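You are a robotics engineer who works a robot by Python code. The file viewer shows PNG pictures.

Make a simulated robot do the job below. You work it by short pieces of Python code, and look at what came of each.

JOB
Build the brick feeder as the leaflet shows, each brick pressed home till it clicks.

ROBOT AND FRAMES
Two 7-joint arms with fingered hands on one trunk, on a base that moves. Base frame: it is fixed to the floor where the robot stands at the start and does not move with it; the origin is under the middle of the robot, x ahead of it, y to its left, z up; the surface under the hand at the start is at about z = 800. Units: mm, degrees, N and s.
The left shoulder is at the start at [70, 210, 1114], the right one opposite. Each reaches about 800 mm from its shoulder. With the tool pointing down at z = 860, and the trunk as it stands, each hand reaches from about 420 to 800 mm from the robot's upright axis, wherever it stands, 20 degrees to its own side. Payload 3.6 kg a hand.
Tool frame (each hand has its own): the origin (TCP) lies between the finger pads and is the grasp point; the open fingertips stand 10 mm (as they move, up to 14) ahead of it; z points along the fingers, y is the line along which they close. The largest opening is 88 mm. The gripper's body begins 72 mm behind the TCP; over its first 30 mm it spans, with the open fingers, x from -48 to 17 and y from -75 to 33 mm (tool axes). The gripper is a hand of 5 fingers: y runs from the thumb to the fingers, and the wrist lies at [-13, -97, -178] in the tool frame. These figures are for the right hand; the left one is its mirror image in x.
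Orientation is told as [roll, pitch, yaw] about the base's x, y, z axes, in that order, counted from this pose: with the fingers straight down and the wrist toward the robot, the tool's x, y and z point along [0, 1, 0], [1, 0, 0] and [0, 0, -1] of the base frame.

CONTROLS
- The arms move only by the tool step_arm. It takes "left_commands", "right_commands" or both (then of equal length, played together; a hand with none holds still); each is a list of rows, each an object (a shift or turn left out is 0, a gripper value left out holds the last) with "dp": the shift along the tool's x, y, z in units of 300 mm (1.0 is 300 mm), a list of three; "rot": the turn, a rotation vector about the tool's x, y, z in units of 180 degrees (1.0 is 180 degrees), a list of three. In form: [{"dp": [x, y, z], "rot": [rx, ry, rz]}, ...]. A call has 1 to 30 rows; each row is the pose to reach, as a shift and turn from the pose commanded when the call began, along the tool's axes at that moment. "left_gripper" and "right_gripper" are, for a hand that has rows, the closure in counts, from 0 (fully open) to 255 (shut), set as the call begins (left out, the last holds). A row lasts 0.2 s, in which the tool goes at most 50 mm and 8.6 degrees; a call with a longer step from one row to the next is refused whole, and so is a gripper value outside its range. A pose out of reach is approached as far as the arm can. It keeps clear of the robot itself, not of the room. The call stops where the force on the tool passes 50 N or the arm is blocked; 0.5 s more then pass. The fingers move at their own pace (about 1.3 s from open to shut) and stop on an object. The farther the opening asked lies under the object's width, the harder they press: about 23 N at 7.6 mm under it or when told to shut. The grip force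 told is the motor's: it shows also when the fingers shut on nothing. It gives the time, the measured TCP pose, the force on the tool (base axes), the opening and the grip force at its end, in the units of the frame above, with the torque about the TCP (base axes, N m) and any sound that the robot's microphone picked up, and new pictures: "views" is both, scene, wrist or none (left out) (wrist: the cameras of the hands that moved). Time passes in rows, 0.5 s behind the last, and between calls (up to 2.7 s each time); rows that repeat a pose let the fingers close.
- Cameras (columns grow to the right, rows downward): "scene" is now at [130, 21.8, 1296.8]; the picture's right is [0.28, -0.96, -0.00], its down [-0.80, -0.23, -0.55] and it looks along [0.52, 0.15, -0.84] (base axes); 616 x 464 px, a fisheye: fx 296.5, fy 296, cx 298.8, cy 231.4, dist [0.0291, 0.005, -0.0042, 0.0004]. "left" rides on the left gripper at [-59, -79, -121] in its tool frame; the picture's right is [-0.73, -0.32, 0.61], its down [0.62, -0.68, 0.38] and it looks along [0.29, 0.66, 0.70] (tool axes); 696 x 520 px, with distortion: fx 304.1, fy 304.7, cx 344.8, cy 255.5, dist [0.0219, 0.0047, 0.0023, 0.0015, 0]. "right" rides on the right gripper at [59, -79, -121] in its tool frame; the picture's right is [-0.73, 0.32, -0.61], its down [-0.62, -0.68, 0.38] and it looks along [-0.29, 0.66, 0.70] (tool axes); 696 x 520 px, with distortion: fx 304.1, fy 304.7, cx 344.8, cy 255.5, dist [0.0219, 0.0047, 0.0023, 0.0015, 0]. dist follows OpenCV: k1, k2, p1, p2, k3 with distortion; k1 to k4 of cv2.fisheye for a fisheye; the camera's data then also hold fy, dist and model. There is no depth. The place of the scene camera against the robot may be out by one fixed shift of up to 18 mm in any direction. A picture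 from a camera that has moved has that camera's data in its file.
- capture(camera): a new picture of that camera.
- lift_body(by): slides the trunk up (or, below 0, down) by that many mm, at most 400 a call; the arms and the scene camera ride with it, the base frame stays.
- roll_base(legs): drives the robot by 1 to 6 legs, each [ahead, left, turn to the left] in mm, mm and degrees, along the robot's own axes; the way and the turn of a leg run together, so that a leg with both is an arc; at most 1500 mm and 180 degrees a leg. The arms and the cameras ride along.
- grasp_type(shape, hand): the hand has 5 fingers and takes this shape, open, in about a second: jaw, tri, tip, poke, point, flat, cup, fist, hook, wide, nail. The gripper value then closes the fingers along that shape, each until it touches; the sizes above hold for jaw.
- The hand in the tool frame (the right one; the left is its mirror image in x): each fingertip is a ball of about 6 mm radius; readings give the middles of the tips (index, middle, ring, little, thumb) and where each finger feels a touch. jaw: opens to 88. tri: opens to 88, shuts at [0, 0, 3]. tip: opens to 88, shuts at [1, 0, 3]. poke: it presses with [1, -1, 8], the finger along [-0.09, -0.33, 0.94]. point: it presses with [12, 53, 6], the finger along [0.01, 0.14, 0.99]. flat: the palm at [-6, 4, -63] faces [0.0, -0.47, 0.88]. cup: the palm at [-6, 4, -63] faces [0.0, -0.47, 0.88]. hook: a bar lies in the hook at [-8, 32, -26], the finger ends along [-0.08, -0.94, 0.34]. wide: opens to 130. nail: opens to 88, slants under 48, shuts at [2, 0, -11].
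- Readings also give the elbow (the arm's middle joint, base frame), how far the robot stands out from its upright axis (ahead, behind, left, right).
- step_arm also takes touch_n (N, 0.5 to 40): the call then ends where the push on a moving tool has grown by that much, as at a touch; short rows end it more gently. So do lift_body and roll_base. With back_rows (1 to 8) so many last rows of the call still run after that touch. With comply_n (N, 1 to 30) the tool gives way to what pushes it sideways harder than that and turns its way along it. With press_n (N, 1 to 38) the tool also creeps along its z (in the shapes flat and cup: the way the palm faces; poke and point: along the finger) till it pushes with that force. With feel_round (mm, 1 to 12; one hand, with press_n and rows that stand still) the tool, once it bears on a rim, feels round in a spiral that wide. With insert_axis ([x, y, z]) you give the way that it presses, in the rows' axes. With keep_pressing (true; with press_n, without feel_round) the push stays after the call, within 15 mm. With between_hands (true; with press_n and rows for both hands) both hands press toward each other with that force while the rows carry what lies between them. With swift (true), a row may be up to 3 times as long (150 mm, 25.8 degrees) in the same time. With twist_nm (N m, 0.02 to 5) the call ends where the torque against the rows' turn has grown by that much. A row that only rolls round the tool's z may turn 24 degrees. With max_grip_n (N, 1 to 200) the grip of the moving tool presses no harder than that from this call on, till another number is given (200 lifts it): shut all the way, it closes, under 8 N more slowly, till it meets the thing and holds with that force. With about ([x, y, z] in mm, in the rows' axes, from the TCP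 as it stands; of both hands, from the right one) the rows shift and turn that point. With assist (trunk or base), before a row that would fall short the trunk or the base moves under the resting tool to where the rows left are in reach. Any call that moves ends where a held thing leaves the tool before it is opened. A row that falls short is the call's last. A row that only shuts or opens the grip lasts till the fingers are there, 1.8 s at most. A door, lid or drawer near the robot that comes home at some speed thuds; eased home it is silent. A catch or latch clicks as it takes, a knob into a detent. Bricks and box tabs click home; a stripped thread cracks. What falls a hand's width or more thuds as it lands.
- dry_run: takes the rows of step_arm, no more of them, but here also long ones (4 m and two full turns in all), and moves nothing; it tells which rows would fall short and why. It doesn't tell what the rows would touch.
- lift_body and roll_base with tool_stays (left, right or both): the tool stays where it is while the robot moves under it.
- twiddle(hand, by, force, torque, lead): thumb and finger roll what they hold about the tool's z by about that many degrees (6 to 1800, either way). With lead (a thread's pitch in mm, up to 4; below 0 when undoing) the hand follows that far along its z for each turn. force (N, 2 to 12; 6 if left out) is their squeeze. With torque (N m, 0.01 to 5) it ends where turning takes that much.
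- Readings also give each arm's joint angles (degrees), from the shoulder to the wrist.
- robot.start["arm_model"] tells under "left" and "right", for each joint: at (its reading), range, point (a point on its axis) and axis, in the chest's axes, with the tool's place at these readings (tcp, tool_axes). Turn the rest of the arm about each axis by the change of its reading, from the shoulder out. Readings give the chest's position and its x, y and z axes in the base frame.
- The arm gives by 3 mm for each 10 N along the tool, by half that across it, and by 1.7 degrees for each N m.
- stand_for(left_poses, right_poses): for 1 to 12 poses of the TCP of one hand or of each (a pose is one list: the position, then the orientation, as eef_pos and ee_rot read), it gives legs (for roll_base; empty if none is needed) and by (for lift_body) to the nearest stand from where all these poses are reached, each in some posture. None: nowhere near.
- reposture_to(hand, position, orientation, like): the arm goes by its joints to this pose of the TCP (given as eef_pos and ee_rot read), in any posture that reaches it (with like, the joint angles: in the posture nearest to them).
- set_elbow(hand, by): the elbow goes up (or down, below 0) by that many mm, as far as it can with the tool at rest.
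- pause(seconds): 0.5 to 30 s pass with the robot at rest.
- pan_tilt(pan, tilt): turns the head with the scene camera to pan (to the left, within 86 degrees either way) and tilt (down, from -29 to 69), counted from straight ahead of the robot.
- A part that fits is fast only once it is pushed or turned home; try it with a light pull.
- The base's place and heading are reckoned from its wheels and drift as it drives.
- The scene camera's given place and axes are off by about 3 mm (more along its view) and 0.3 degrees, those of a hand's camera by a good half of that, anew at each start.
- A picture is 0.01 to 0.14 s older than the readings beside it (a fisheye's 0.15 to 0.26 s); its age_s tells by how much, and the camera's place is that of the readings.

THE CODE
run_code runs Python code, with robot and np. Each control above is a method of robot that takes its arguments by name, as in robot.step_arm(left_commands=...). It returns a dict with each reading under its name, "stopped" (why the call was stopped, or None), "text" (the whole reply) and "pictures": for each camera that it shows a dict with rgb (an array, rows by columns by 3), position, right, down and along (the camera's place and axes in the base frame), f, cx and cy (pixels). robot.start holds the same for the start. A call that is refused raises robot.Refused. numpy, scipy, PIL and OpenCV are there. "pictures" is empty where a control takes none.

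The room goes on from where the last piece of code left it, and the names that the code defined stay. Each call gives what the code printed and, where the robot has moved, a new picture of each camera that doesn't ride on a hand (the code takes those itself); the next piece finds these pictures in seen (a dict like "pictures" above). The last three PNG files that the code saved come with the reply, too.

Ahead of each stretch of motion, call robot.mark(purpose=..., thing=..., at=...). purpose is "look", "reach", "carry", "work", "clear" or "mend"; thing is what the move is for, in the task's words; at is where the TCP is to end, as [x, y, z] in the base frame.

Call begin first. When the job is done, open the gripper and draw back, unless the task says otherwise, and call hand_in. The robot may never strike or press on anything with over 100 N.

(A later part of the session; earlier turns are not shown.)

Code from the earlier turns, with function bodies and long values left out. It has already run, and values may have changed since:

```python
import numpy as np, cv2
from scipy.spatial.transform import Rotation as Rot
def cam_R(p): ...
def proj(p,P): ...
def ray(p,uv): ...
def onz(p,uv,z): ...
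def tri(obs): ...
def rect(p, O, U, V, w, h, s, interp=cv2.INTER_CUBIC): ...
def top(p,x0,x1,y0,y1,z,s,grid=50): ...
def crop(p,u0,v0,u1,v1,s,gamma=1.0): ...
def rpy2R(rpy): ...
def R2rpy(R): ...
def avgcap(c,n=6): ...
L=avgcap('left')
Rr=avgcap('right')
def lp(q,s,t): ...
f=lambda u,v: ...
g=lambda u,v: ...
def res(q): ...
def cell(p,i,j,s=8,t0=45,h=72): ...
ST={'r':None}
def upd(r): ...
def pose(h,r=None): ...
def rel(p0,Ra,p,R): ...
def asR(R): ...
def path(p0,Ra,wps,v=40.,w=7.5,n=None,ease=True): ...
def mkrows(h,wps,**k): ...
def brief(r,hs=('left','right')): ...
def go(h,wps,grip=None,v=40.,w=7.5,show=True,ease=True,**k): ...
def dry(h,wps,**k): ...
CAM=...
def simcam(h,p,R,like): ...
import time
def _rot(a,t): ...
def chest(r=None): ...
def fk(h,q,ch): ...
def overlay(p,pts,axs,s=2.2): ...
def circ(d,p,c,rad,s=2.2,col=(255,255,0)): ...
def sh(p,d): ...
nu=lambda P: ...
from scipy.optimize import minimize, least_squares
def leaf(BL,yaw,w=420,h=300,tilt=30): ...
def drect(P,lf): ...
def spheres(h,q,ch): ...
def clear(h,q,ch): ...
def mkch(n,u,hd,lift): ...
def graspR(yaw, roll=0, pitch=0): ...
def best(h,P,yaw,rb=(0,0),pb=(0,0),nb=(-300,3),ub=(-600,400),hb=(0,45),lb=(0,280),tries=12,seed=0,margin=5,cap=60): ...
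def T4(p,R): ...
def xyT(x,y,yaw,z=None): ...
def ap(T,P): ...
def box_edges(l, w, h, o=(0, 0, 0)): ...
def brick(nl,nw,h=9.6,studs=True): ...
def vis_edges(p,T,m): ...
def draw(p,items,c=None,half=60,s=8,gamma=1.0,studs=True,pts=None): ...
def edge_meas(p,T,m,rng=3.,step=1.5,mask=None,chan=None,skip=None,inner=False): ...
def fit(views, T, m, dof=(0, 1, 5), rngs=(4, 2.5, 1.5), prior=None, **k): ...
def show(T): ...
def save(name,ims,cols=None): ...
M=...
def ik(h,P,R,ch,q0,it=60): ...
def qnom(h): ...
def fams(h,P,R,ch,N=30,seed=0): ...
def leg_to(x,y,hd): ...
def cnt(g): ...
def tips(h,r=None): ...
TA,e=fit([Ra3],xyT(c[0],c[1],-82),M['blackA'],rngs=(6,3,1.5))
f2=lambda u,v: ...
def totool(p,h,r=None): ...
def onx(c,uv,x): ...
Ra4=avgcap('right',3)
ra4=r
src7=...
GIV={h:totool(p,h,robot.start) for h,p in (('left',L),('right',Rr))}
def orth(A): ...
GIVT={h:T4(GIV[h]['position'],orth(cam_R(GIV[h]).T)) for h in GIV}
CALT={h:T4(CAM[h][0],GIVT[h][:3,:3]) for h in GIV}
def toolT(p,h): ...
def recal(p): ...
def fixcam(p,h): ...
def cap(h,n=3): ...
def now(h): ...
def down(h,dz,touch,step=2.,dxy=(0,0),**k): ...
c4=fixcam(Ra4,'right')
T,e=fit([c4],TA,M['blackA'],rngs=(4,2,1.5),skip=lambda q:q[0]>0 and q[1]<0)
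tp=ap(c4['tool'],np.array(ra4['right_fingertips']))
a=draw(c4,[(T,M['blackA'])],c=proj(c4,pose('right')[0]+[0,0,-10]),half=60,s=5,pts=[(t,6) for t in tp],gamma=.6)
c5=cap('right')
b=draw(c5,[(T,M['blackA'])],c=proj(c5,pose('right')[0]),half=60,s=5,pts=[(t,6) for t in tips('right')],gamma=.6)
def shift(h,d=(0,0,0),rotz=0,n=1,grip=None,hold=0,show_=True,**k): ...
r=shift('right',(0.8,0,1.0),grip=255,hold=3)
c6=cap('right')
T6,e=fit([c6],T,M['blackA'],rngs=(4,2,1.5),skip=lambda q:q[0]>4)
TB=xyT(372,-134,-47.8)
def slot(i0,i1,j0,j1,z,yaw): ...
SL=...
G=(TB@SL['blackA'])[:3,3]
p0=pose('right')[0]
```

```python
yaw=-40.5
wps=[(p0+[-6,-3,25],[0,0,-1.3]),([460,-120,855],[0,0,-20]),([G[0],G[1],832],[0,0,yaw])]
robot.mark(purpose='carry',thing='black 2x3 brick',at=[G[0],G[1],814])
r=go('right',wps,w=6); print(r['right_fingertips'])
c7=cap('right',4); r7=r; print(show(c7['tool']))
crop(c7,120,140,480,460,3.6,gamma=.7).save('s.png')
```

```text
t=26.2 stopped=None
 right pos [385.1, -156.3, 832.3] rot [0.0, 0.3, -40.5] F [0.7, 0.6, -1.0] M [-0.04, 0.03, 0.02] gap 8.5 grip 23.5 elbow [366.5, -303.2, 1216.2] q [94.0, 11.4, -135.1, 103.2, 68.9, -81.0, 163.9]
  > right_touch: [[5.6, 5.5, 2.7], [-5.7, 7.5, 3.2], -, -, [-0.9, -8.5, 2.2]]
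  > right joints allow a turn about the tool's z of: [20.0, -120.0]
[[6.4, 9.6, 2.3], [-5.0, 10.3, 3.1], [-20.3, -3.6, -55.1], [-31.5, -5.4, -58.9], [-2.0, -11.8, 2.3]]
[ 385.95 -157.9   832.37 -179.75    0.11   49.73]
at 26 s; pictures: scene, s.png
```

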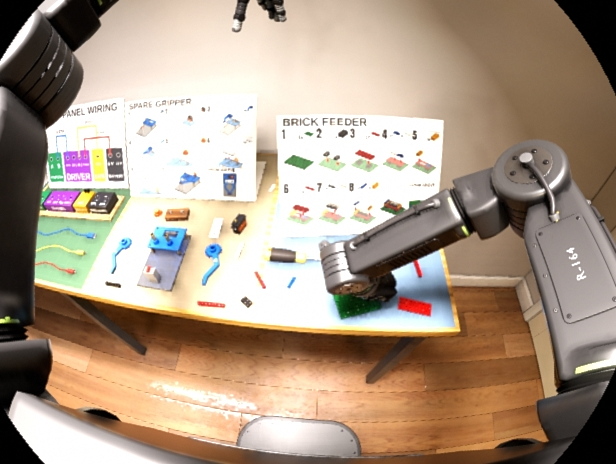

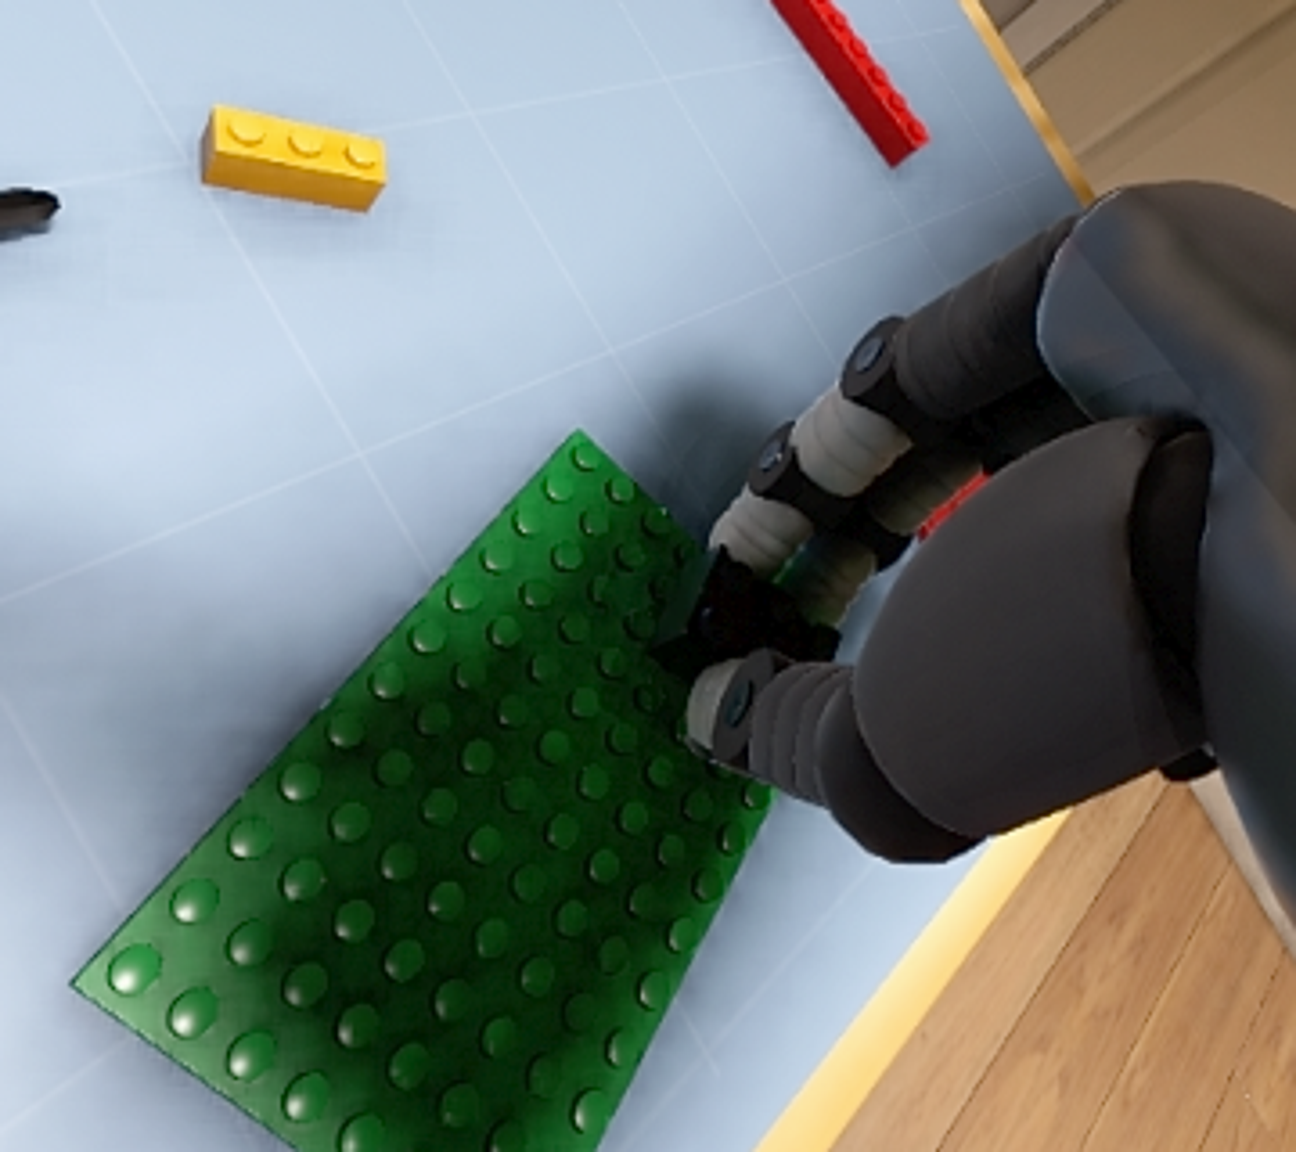

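```python
c7=cap('right',12)
def handmask(p,polys):
    m=np.zeros(p['rgb'].shape[:2],np.uint8)
    for P in polys: cv2.fillPoly(m,[np.array(P,np.int32)],1)
    return m.astype(bool)
HM_R=[[(296,325),(312,285),(335,250),(355,222),(415,185),(696,200),(696,520),(450,520),(450,362),(385,386),(340,372),(305,352)]]
mk=handmask(c7,HM_R)
TB1,e=fit([c7],TB,M['base'],rngs=(8,4,2,1.5),masks=[mk]); print(show(TB1),e)
TB2,e=fit([c7],TB1,M['base'],dof=range(6),rngs=(2,1.5),masks=[mk]); print(show(TB2),e)
save('s.png',[draw(c7,[(TB2,M['base'])],c=(250,360),half=130,s=4.5,gamma=.6)])
save('l.png',[draw(c7,[],c=(328,315),half=40,s=14,gamma=.4)])
```

```text
[ 373.11 -135.53  801.      0.      0.    -47.3 ] (0.49, 165)
[ 372.36 -136.52  798.29    0.05   -0.02  -47.28] (0.12, 168)
at 26 s; pictures: s.png, l.png
```

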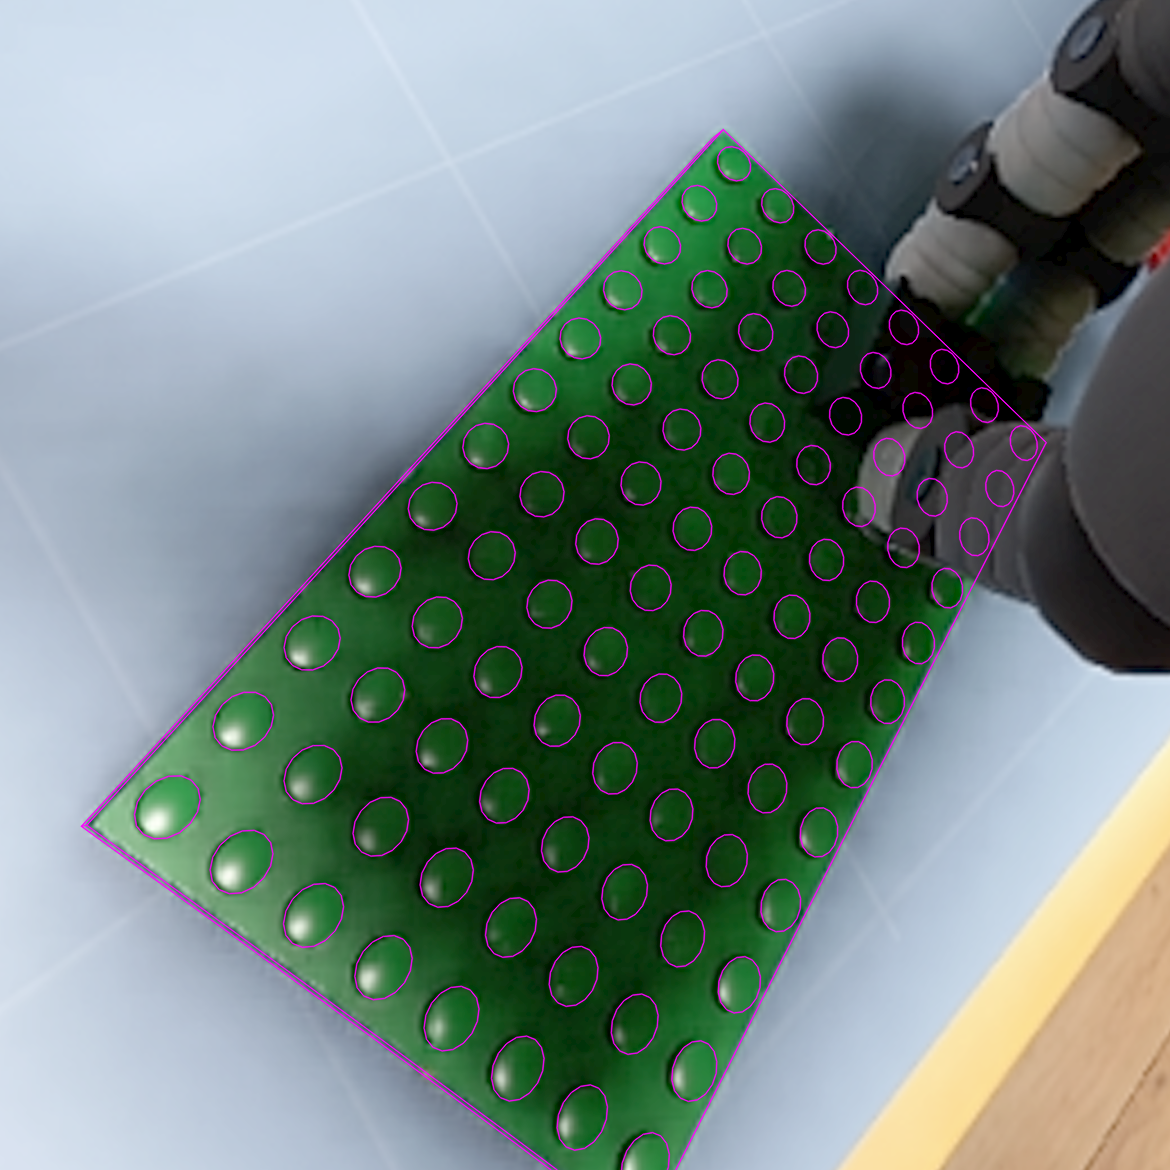

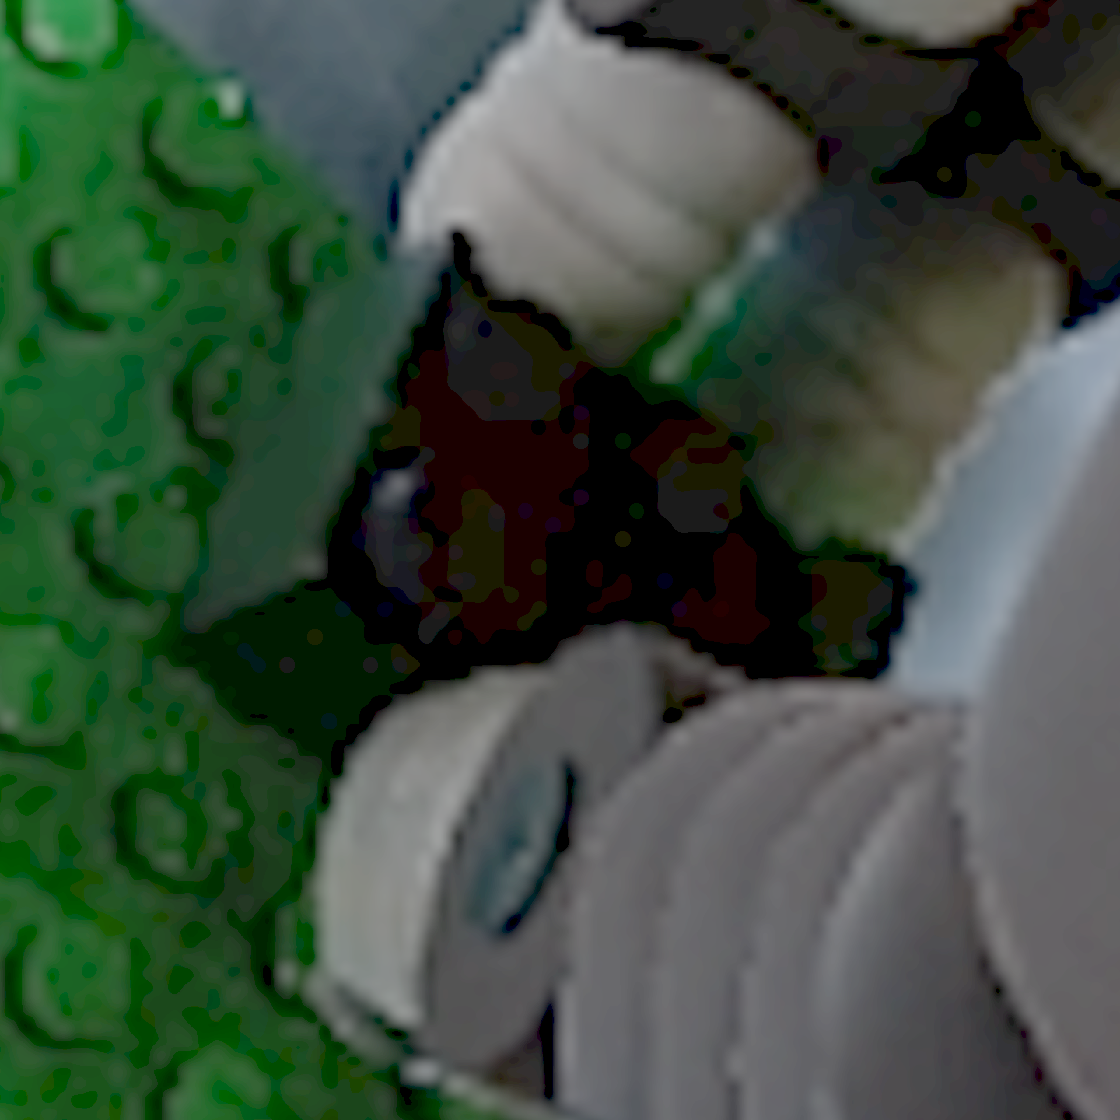

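```python
def px(c,half,s,X,Y): return (int(c[0]-half)+X/s-.5+.5/s,int(c[1]-half)+Y/s-.5+.5/s)
def dT(T,d):
    T2=T.copy(); T2[:3,:3]=Rot.from_rotvec(np.radians(d[3:])).as_matrix()@T[:3,:3]; T2[:3,3]+=d[:3]; return T2
def pnp(p,T0,pts,lines=(),sig=(50,50,1,3,3,50)):
    def f(d):
        T=dT(T0,d); o=[(proj(p,ap(T,Q))-uv)/.5 for Q,uv in pts]
        for A,B,uv in lines:
            a,b=proj(p,ap(T,[A,B])); t=(b-a)/np.linalg.norm(b-a); w=np.array(uv)-a; o.append([(t[0]*w[1]-t[1]*w[0])/.5])
        return np.r_[np.concatenate(o),d/np.array(sig)]
    s=least_squares(f,np.zeros(6)); return dT(T0,s.x),(s.fun[:-6]*.5).round(1)
def held(p,yawrel=90,z=10.,dx=0,dy=0):
    # brick frame guess from the tool: x along the brick
    T=p['tool']; yaw=R2rpy(T[:3,:3])[2]; c=ap(T,[dx,dy,z]); return xyT(c[0],c[1],yaw+yawrel,c[2])
P_=lambda X,Y:px((328,315),40,14,X,Y)
a,b,h=11.9,7.9,9.6   # +x: camera side end, +y: thumb side
pts=[([a,-b,h],P_(455,232)),([a,b,h],P_(322,578)),([a,b,0],P_(180,632)),([-a,-b,h],P_(908,568))]
lines=[([-a,-b,h],[-a,b,h],P_(888,675)),([a,b,0],[-a,b,0],P_(330,765))]
for sig in[(50,50,.01,.01,.01,50),(50,50,2,5,5,50)]:
    Th,e=pnp(c7,held(c7,90,11.),pts,lines,sig); print(show(Th),e,'in tool',show(np.linalg.inv(c7['tool'])@Th))
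print('goal',show(TB2@SL['blackA']))
save('l.png',[draw(c7,[(Th,M['blackA'])],c=(328,315),half=40,s=14,gamma=.4)])
```

```text
[ 385.65 -157.47  821.37    0.     -0.     52.38] [ 0.4 -1.2 -1.5  0.2 -1.4  1.   2.2 -0.4  1.   0.3] in tool [  0.15  -0.46  11.   179.75   0.1   -2.65]
[ 386.04 -159.39  817.96    3.11   -2.3    52.37] [ 0.6 -0.5  0.  -0.2 -0.7  1.   0.4  0.1 -0.4  0.4] in tool [  -1.05    1.1    14.41 -177.15    2.4    -2.65]
goal [ 385.7  -156.87  801.5    -0.02   -0.05   42.72]
at 26 s; pictures: l.png
```

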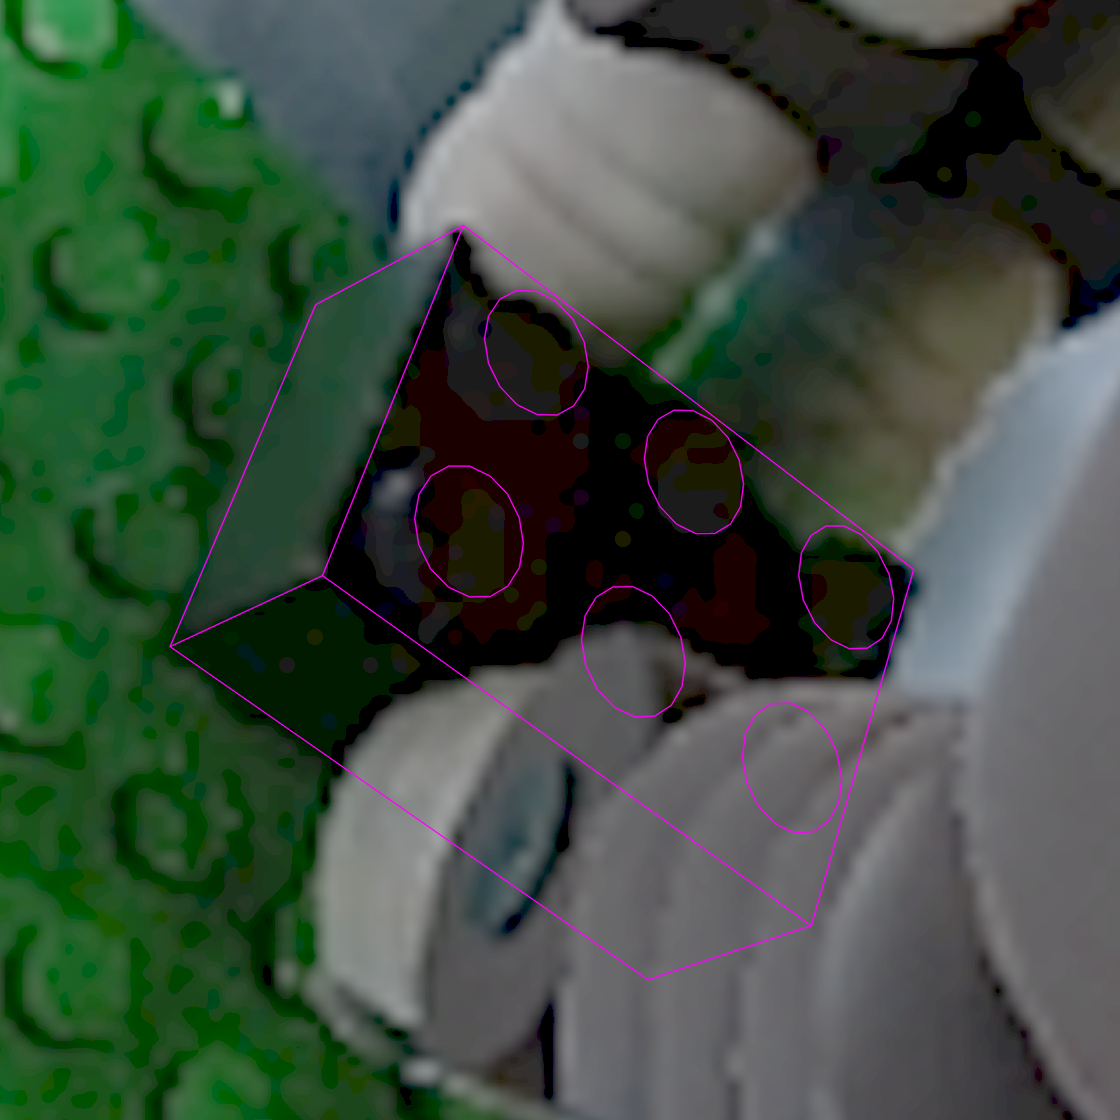

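```python
Th,e=pnp(c7,held(c7,90,12.),pts,lines,(50,50,.01,.01,.01,50)); print(show(Th))
Gl=TB2@SL['blackA']; d=Gl[:3,3]-Th[:3,3]
r=shift('right',(d[0],d[1],-14),rotz=-9.7,n=4); print(r['right_fingertips'])
c8=cap('right',12); print(show(c8['tool']))
TB3,e=fit([c8],TB2,M['base'],dof=(0,1,2,5),rngs=(6,3,1.5),masks=[mk]); print(show(TB3),e)
Gl=TB3@SL['blackA']; Th8=c8['tool']@np.linalg.inv(c7['tool'])@Th
print(show(Gl),show(Th8))
Gup=dT(Gl,np.array([0,0,Th8[2,3]-Gl[2,3],0,0,0]))
save('l.png',[draw(c8,[(Gup,M['blackA'])],c=(328,315),half=40,s=8,gamma=.4,studs=False),draw(c8,[],c=(328,315),half=40,s=8,gamma=.4)])
```

```text
[ 385.81 -158.19  820.37    0.     -0.     52.31]
t=27.6 stopped=None
 right pos [384.9, -154.5, 820.0] rot [0.2, 0.1, -49.9] F [0.3, 0.2, 0.9] M [-0.01, -0.04, 0.0] gap 8.6 grip 22.9 elbow [362.3, -293.2, 1205.6] q [92.5, 9.2, -134.8, 98.1, 75.3, -81.6, 168.3]
  > right_touch: [[7.5, 7.3, 2.7], [-8.4, 5.2, 3.3], -, -, [0.5, -8.6, 2.7]]
  > right joints allow a turn about the tool's z of: [10.0, -140.0]
[[6.4, 9.6, 2.3], [-8.2, 9.2, 2.7], [-20.3, -3.6, -55.1], [-31.5, -5.4, -58.9], [1.5, -12.3, 1.9]]
[ 384.4  -154.98  819.57 -179.97    0.01   40.17]
[ 371.58 -136.15  798.86    0.05   -0.02  -47.39] (0.1, 155)
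[ 384.89 -156.52  802.06   -0.02   -0.05   42.61] [ 384.26 -155.27  807.57   -0.22   -0.09   42.74]
at 28 s; pictures: scene, l.png
```

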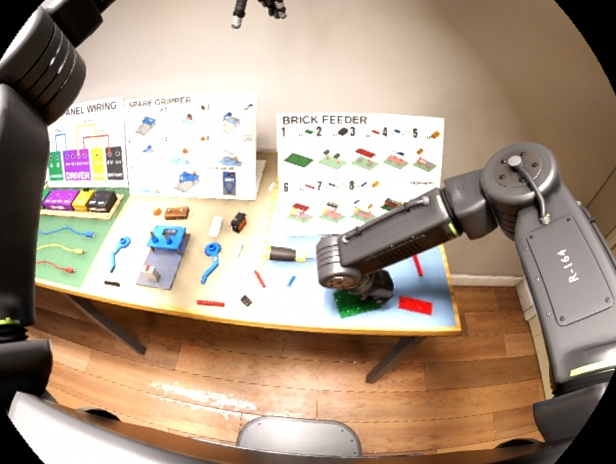

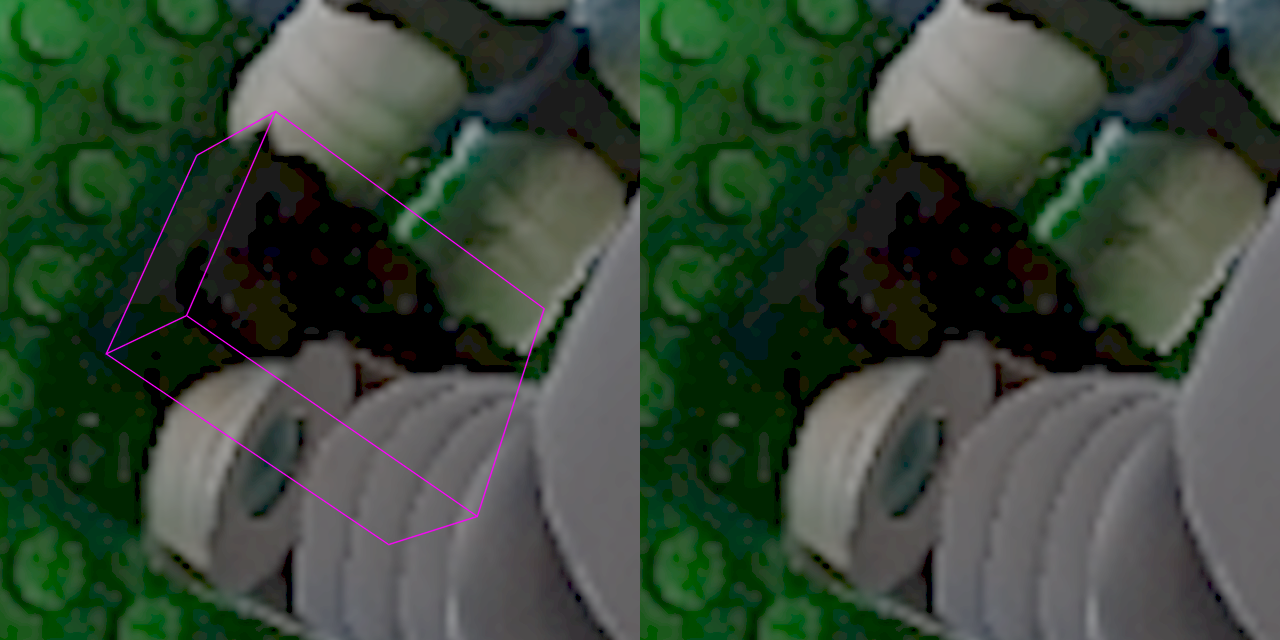

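```python
robot.mark(purpose='work',thing='black 2x3 brick',at=[385,-156,814])
r=shift('right',(0.3,-0.6,0),grip=255,hold=3,max_grip_n=10); print(r['right_fingertips'])
cs=[fixcam(robot.capture(camera='right')['pictures']['right'],'right') for i in range(12)]
c9=dict(cs[-1]); c9['rgb']=np.mean([c['rgb'] for c in cs[4:]],0).round().astype(np.uint8)
TB3,e=fit([c9],TB2,M['base'],dof=(0,1,2,5),rngs=(6,3,1.5),masks=[mk]); print(show(TB3),e,show(c9['tool']))
Gl=TB3@SL['blackA']
Gup=dT(Gl,np.array([0,0,c9['tool'][2,3]-12-Gl[2,3],0,0,0]))
save('l.png',[draw(c9,[(Gup,M['blackA'])],c=(328,315),half=40,s=8,gamma=.4,studs=False),draw(c9,[],c=(328,315),half=40,s=8,gamma=.4),draw(cs[0],[],c=(328,315),half=40,s=8,gamma=.4),draw(cs[2],[],c=(328,315),half=40,s=8,gamma=.4)],2)
```

```text
t=28.9 stopped=None
 right pos [384.7, -155.0, 818.2] rot [0.2, 0.2, -49.9] F [-0.4, -0.4, -0.1] M [-0.02, -0.03, 0.03] gap 11.5 grip 10.9 elbow [363.4, -291.8, 1201.6] q [92.3, 9.2, -134.8, 98.0, 75.2, -81.5, 168.3]
  > left_mean force: [-0.12, -0.05, 0.14]
  > right_mean force: [0.33, 0.35, 0.13]
  > right_touch: [[7.4, 7.3, 3.5], [-7.2, 5.6, 2.6], -, -, [0.9, -9.8, 1.8]]
  > right joints allow a turn about the tool's z of: [10.0, -140.0]
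[[6.5, 11.3, 3.1], [-8.2, 9.2, 2.7], [-20.3, -3.6, -55.1], [-31.5, -5.4, -58.9], [0.8, -13.5, 1.6]]
[ 371.94 -136.8   799.45    0.05   -0.02  -47.5 ] (0.13, 159) [ 385.32 -156.2   819.2  -179.85    0.01   40.03]
at 29 s; pictures: scene, l.png
```

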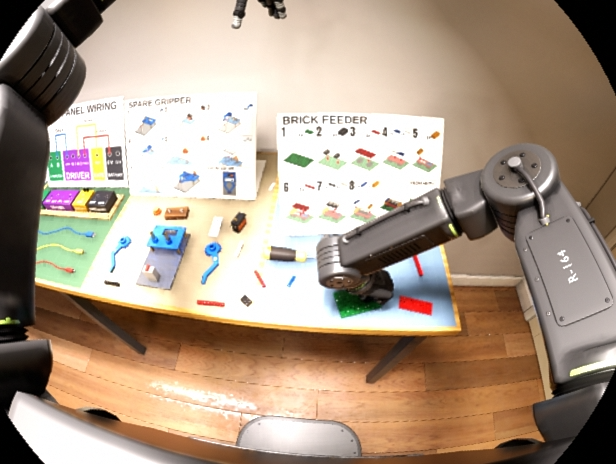

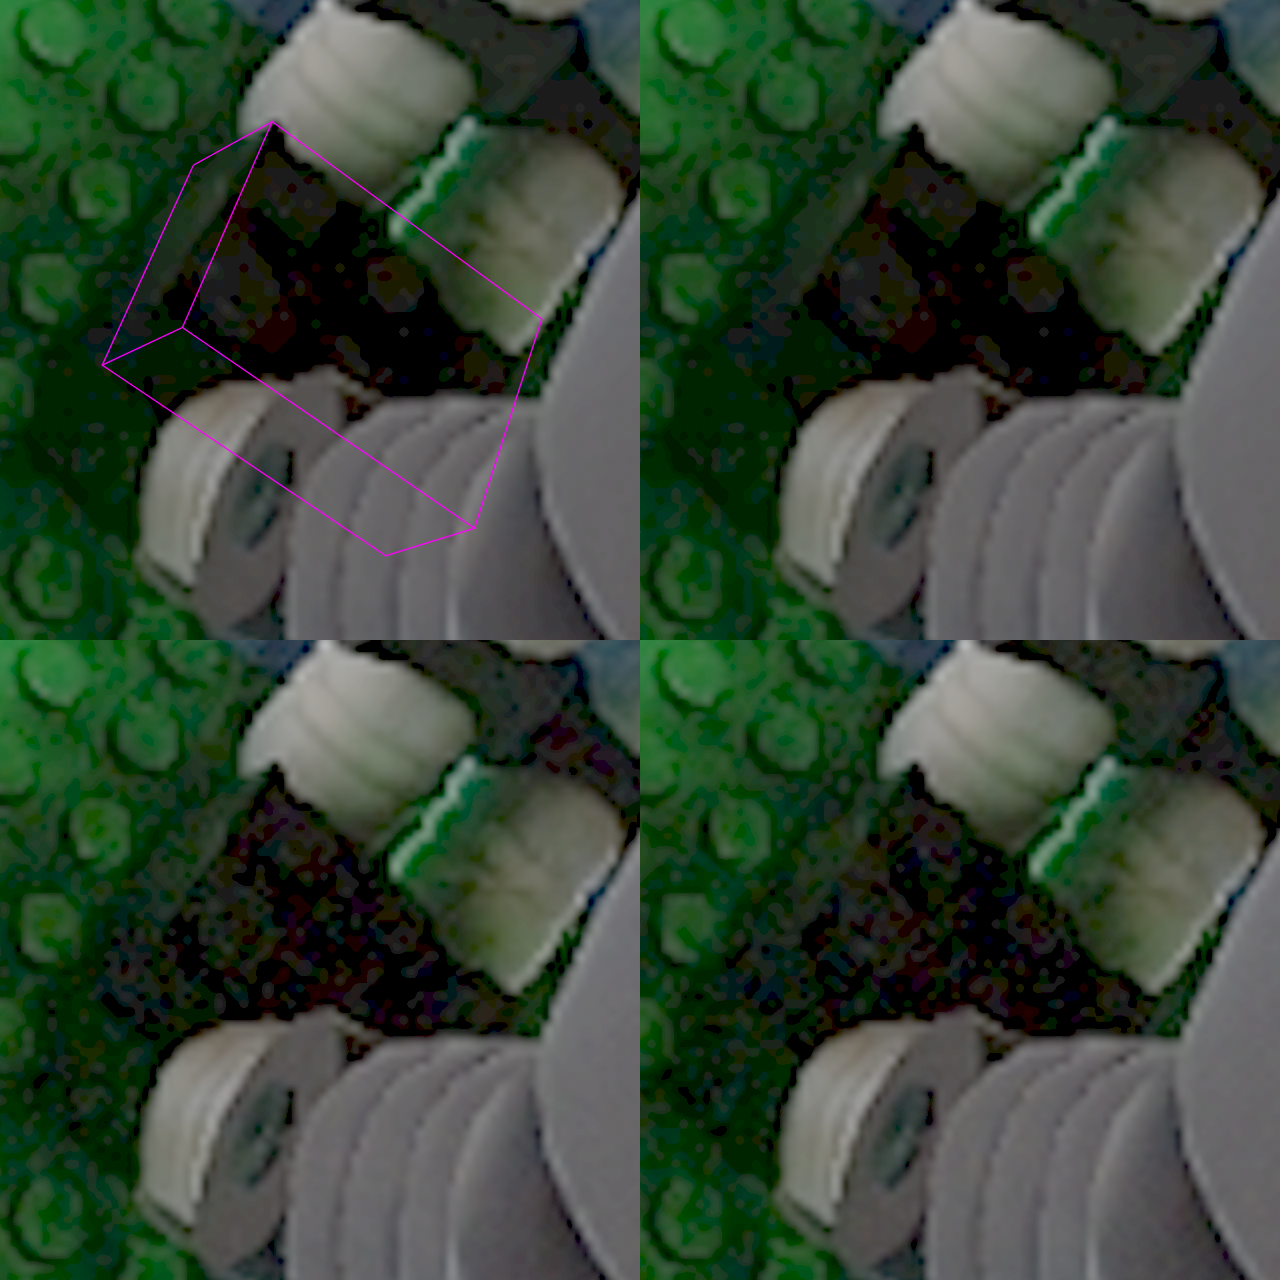

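```python
src8 = r'''
def avgcap(c,n=6):
    ps=[robot.capture(camera=c)['pictures'][c] for i in range(n)]
    p=dict(ps[-1]); p['f32']=np.mean([q['rgb'].astype(np.float32) for q in ps],0); p['rgb']=p['f32'].round().astype(np.uint8); return p
def bright(p,g=.5,gain=1.):
    c=dict(p); c['rgb']=(255*np.clip(gain*(p['f32']/255.)**g,0,1)).round().astype(np.uint8); return c
'''
open('h8.py','w').write(src8); exec(src8)
t0=time.time(); c9=cap('right',30); print(time.time()-t0)
b9=bright(c9,.6,2.2)
P_=lambda X,Y:px((328,315),40,8,X,Y)
pts=[([a,-b,h],P_(273,122)),([a,b,h],P_(160,318))]
lines=[([-a,-b,h],[a,-b,h],P_(365,207)),([-a,-b,h],[a,-b,h],P_(465,325))]
Th,e=pnp(c9,held(c9,85,12.),pts,lines,(50,50,.01,.01,.01,50)); print(show(Th),e,show(Gl))
save('l.png',[draw(b9,[(Th,M['blackA'])],c=(328,315),half=40,s=8),draw(b9,[],c=(328,315),half=40,s=8)])
```

```text
17.30866265296936
[ 384.41 -155.06  807.2     0.     -0.     33.8 ] [ 0.3  1.  -0.5 -0.6  0.8 -1.3] [ 385.21 -157.2   802.65   -0.02   -0.05   42.5 ]
at 29 s; pictures: l.png
```

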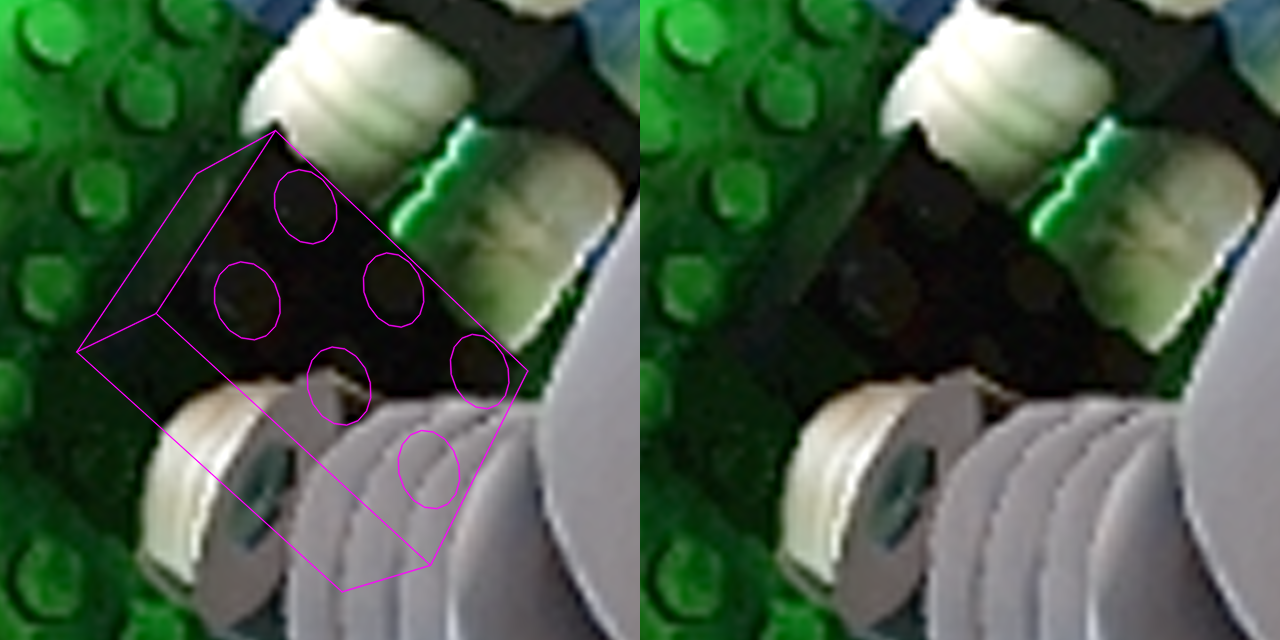

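```python
pts=[([a,-b,h],P_(275,120)),([a,b,h],P_(160,308)),([a,b,0],P_(83,345)),([8,-4,11.3],P_(300,203)),([8,4,11.3],P_(238,288)),([0,-4,11.3],P_(396,283))]
Th,e=pnp(c9,held(c9,85,12.),pts,lines,(50,50,.01,.01,.01,50)); print(show(Th),e,show(Gl))
Th_,e=pnp(c9,held(c9,85,12.),pts,lines,(50,50,3,5,5,50)); print(show(Th_),e)
def corr(h,p,Th,Gl,dz=0,tilt=False):
    # shift and turn of the tool that bring the held thing over its goal
    Rz=Rot.from_matrix(Gl[:3,:3]@Th[:3,:3].T).as_rotvec()
    if not tilt: Rz[:2]=0
    Rm=Rot.from_rotvec(Rz).as_matrix(); t=p['tool'][:3,3]
    tgt=np.r_[Gl[:2,3],Th[2,3]+dz]
    return tgt-Rm@(Th[:3,3]-t)-t,np.degrees(Rz)
d,rz=corr('right',c9,Th,Gl); print(d,rz)
p0,Ra=pose('right'); Rn=Rot.from_rotvec(np.radians(rz)).as_matrix()@Ra
rows=[rel(p0,Ra,p0+d*.5,Rot.from_rotvec(np.radians(rz/2)).as_matrix()@Ra),rel(p0,Ra,p0+d,Rn),rel(p0,Ra,p0+d,Rn)]+[rel(p0,Ra,p0+d-[0,0,0.7*k],Rn) for k in range(1,10)]
r=upd(robot.step_arm(right_commands=rows,touch_n=2.5)); brief(r,('right',)); print(r['right_fingertips'])
c10=cap('right',20); b10=bright(c10,.6,2.2)
TB4,e=fit([c10],TB3,M['base'],dof=(0,1,2,5),rngs=(4,2,1.5),masks=[mk]); print(show(TB4),e,show(c10['tool']))
Gl=TB4@SL['blackA']
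save('l.png',[draw(b10,[(dT(Gl,np.array([0,0,1.7,0,0,0])),M['blackA'])],c=(328,315),half=40,s=8),draw(b10,[],c=(328,315),half=40,s=8)])
```

```text
[ 384.72 -155.05  807.2     0.      0.     32.91] [ 0.1  0.6 -0.8 -0.4 -1.  -0.2  0.7 -0.3  0.9  0.6 -0.5  0.3  0.4 -1.4] [ 385.21 -157.2   802.65   -0.02   -0.05   42.5 ]
[ 384.84 -156.29  805.53    0.42    0.19   32.99] [-0.   0.8 -0.5 -0.6 -0.7 -0.3  0.5 -0.2  1.   0.5 -0.7  0.2  0.6 -1.2]
[ 0.66 -2.03  0.  ] [0.   0.   9.59]
t=32.0 stopped=stopped in row 12 (right hand): the force on the tool changed by as much as was asked; the commanded pose now lies on the row's line, as far along as the tool got
 right pos [386.5, -155.6, 816.4] rot [-0.1, 0.2, -40.6] F [0.4, -0.7, 0.6] M [0.03, -0.02, -0.02] gap 9.8 grip 10.0 elbow [365.8, -295.3, 1206.8] q [92.7, 9.4, -137.2, 100.6, 69.1, -78.7, 164.5]
  > right_touch: [[7.6, 5.7, 2.4], [-7.6, 4.9, 2.9], -, -, [-0.7, -9.9, 2.8]]
  > right joints allow a turn about the tool's z of: [20.0, -360.0]
  > stopped in row 12 (right hand): the force on the tool changed by as much as was asked; the commanded pose now lies on the row's line, as far along as the tool got
[[6.6, 10.1, 3.2], [-8.2, 9.2, 2.7], [-20.3, -3.6, -55.1], [-31.5, -5.4, -58.9], [-0.9, -13.9, 3.2]]
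[ 372.31 -136.32  799.52    0.05   -0.02  -47.4 ] (0.09, 161) [ 386.94 -156.98  815.83 -179.86    0.22   49.35]
at 32 s; pictures: scene, l.png
```

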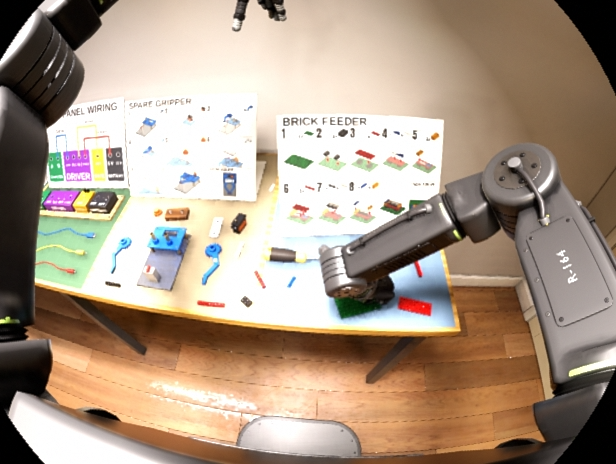

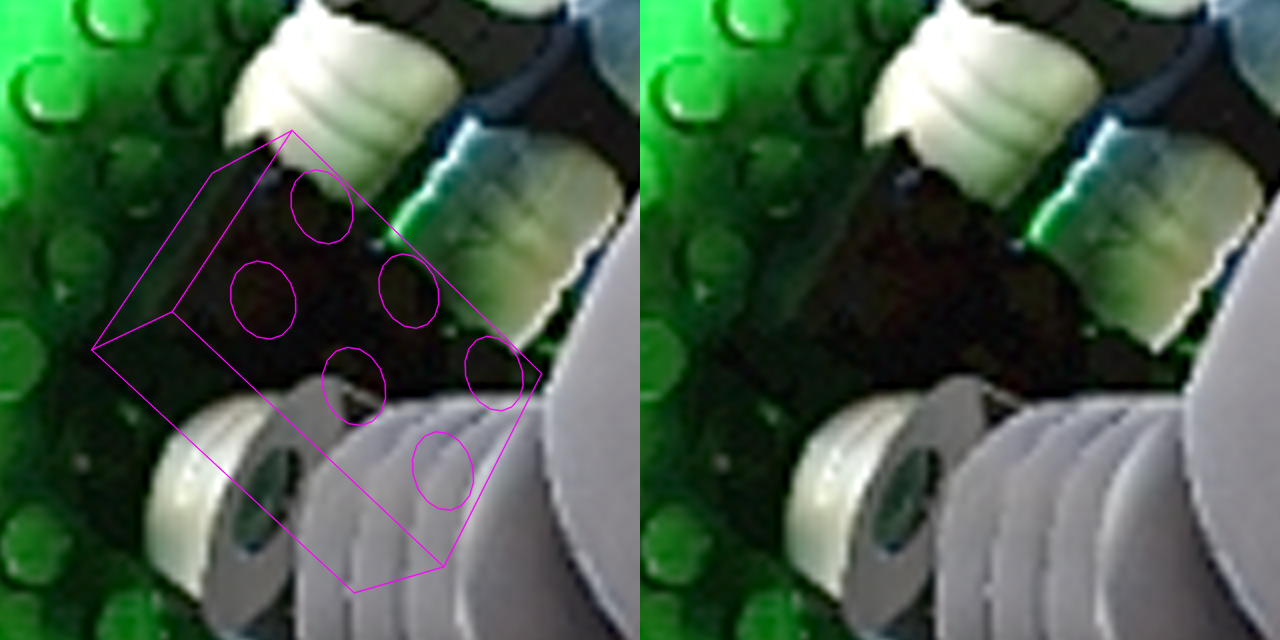

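```python
def press(h,N,n=6,**k):
    r=upd(robot.step_arm(**{h+'_commands':[{'dp':[0,0,0]}]*n},press_n=N,**k)); brief(r,(h,)); print(r[h+'_fingertips']); return r
r=press('right',15,6,max_grip_n=16)
c11=cap('right',12); b11=bright(c11,.6,2.2)
TB4,e=fit([c11],TB4,M['base'],dof=(0,1,2,5),rngs=(4,2,1.5),masks=[mk]); print(show(TB4),e,show(c11['tool']))
Gl=TB4@SL['blackA']
save('l.png',[draw(b11,[(Gl,M['blackA'])],c=(328,315),half=40,s=8),draw(b11,[],c=(328,315),half=40,s=8)])
```

```text
t=33.3 stopped=None
 right pos [386.6, -156.1, 815.3] rot [0.1, 0.0, -40.7] F [1.5, -1.6, 15.4] M [-0.08, -0.01, -0.01] gap 9.2 grip 16.0 elbow [368.5, -295.3, 1207.7] q [92.2, 9.4, -137.2, 100.0, 68.8, -78.7, 164.4]
  > left_mean force: [0.03, 0.01, 0.22]
  > right_mean force: [-0.18, -0.25, 12.43]
  > right_touch: [[5.9, 7.3, 5.6], [-8.9, 6.2, 5.3], -, -, [-1.2, -11.1, 2.8]]
  > right joints allow a turn about the tool's z of: [20.0, -360.0]
[[6.1, 9.5, 3.5], [-8.0, 8.2, 2.7], [-20.3, -3.6, -55.1], [-31.5, -5.4, -58.9], [-1.6, -13.3, 1.9]]
[ 372.3  -136.58  798.73    0.05   -0.02  -47.28] (0.1, 157) [ 387.51 -157.16  814.02  179.95    0.05   49.38]
at 33 s; pictures: scene, l.png
```

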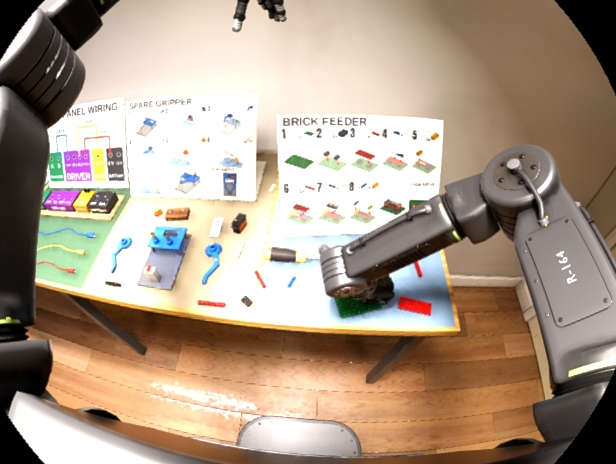

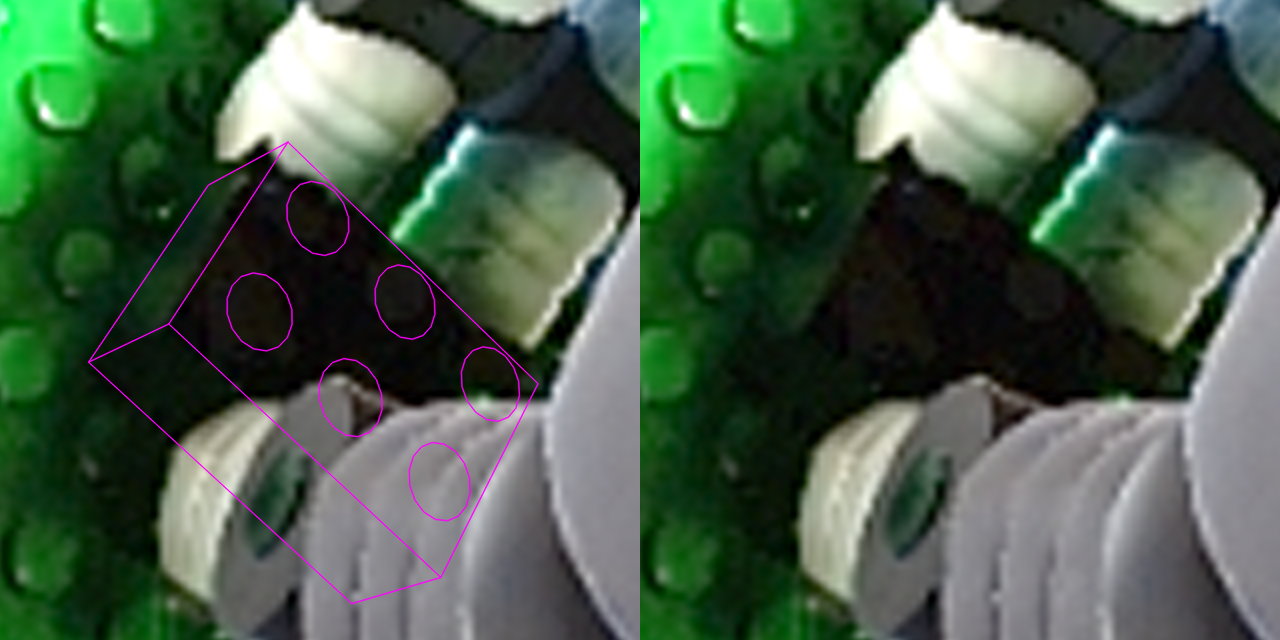

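```python
robot.mark(purpose='mend',thing='black 2x3 brick',at=[385.5,-157.5,814])
ex,ey=Gl[:3,0],Gl[:3,1]
d=-1.8*ex-0.9*ey
p0,Ra=pose('right')
rows=[rel(p0,Ra,p0+[0,0,2.5],Ra),rel(p0,Ra,p0+d+[0,0,3.5],Ra),rel(p0,Ra,p0+d+[0,0,3.5],Ra),rel(p0,Ra,p0+d+[0,0,3.5],Ra)]
r=upd(robot.step_arm(right_commands=rows,max_grip_n=10)); brief(r,('right',)); print(r['right_fingertips'])
c12=cap('right',20); b12=bright(c12,.6,2.2)
TB4,e=fit([c12],TB4,M['base'],dof=(0,1,2,5),rngs=(4,2,1.5),masks=[mk]); print(show(TB4),e,show(c12['tool']))
Gl=TB4@SL['blackA']
save('l.png',[draw(b12,[(dT(Gl,np.array([0,0,c12['tool'][2,3]-12-Gl[2,3],0,0,0])),M['blackA'])],c=(328,315),half=40,s=8),draw(b12,[],c=(328,315),half=40,s=8)])
```

```text
t=34.2 stopped=None
 right pos [386.5, -156.6, 815.6] rot [0.0, 0.2, -40.8] F [0.4, 2.4, 6.8] M [-0.06, -0.02, 0.0] gap 9.3 grip 10.6 elbow [365.1, -293.7, 1209.7] q [92.4, 9.7, -137.2, 100.5, 68.6, -78.7, 164.5]
  > left_mean force: [0.36, -0.07, 0.32]
  > right_mean force: [-0.32, 2.52, 7.38]
  > right_touch: [[6.2, 6.5, 4.5], [-8.4, 5.2, 5.4], -, -, [-0.5, -10.7, 3.6]]
  > right joints allow a turn about the tool's z of: [20.0, -360.0]
[[6.1, 9.5, 3.5], [-7.6, 7.9, 3.2], [-20.3, -3.6, -55.1], [-31.5, -5.4, -58.9], [0.1, -13.8, 3.1]]
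[ 372.08 -136.93  798.73    0.05   -0.02  -47.31] (0.11, 158) [ 387.15 -157.98  814.32 -179.97    0.17   49.51]
at 34 s; pictures: scene, l.png
```

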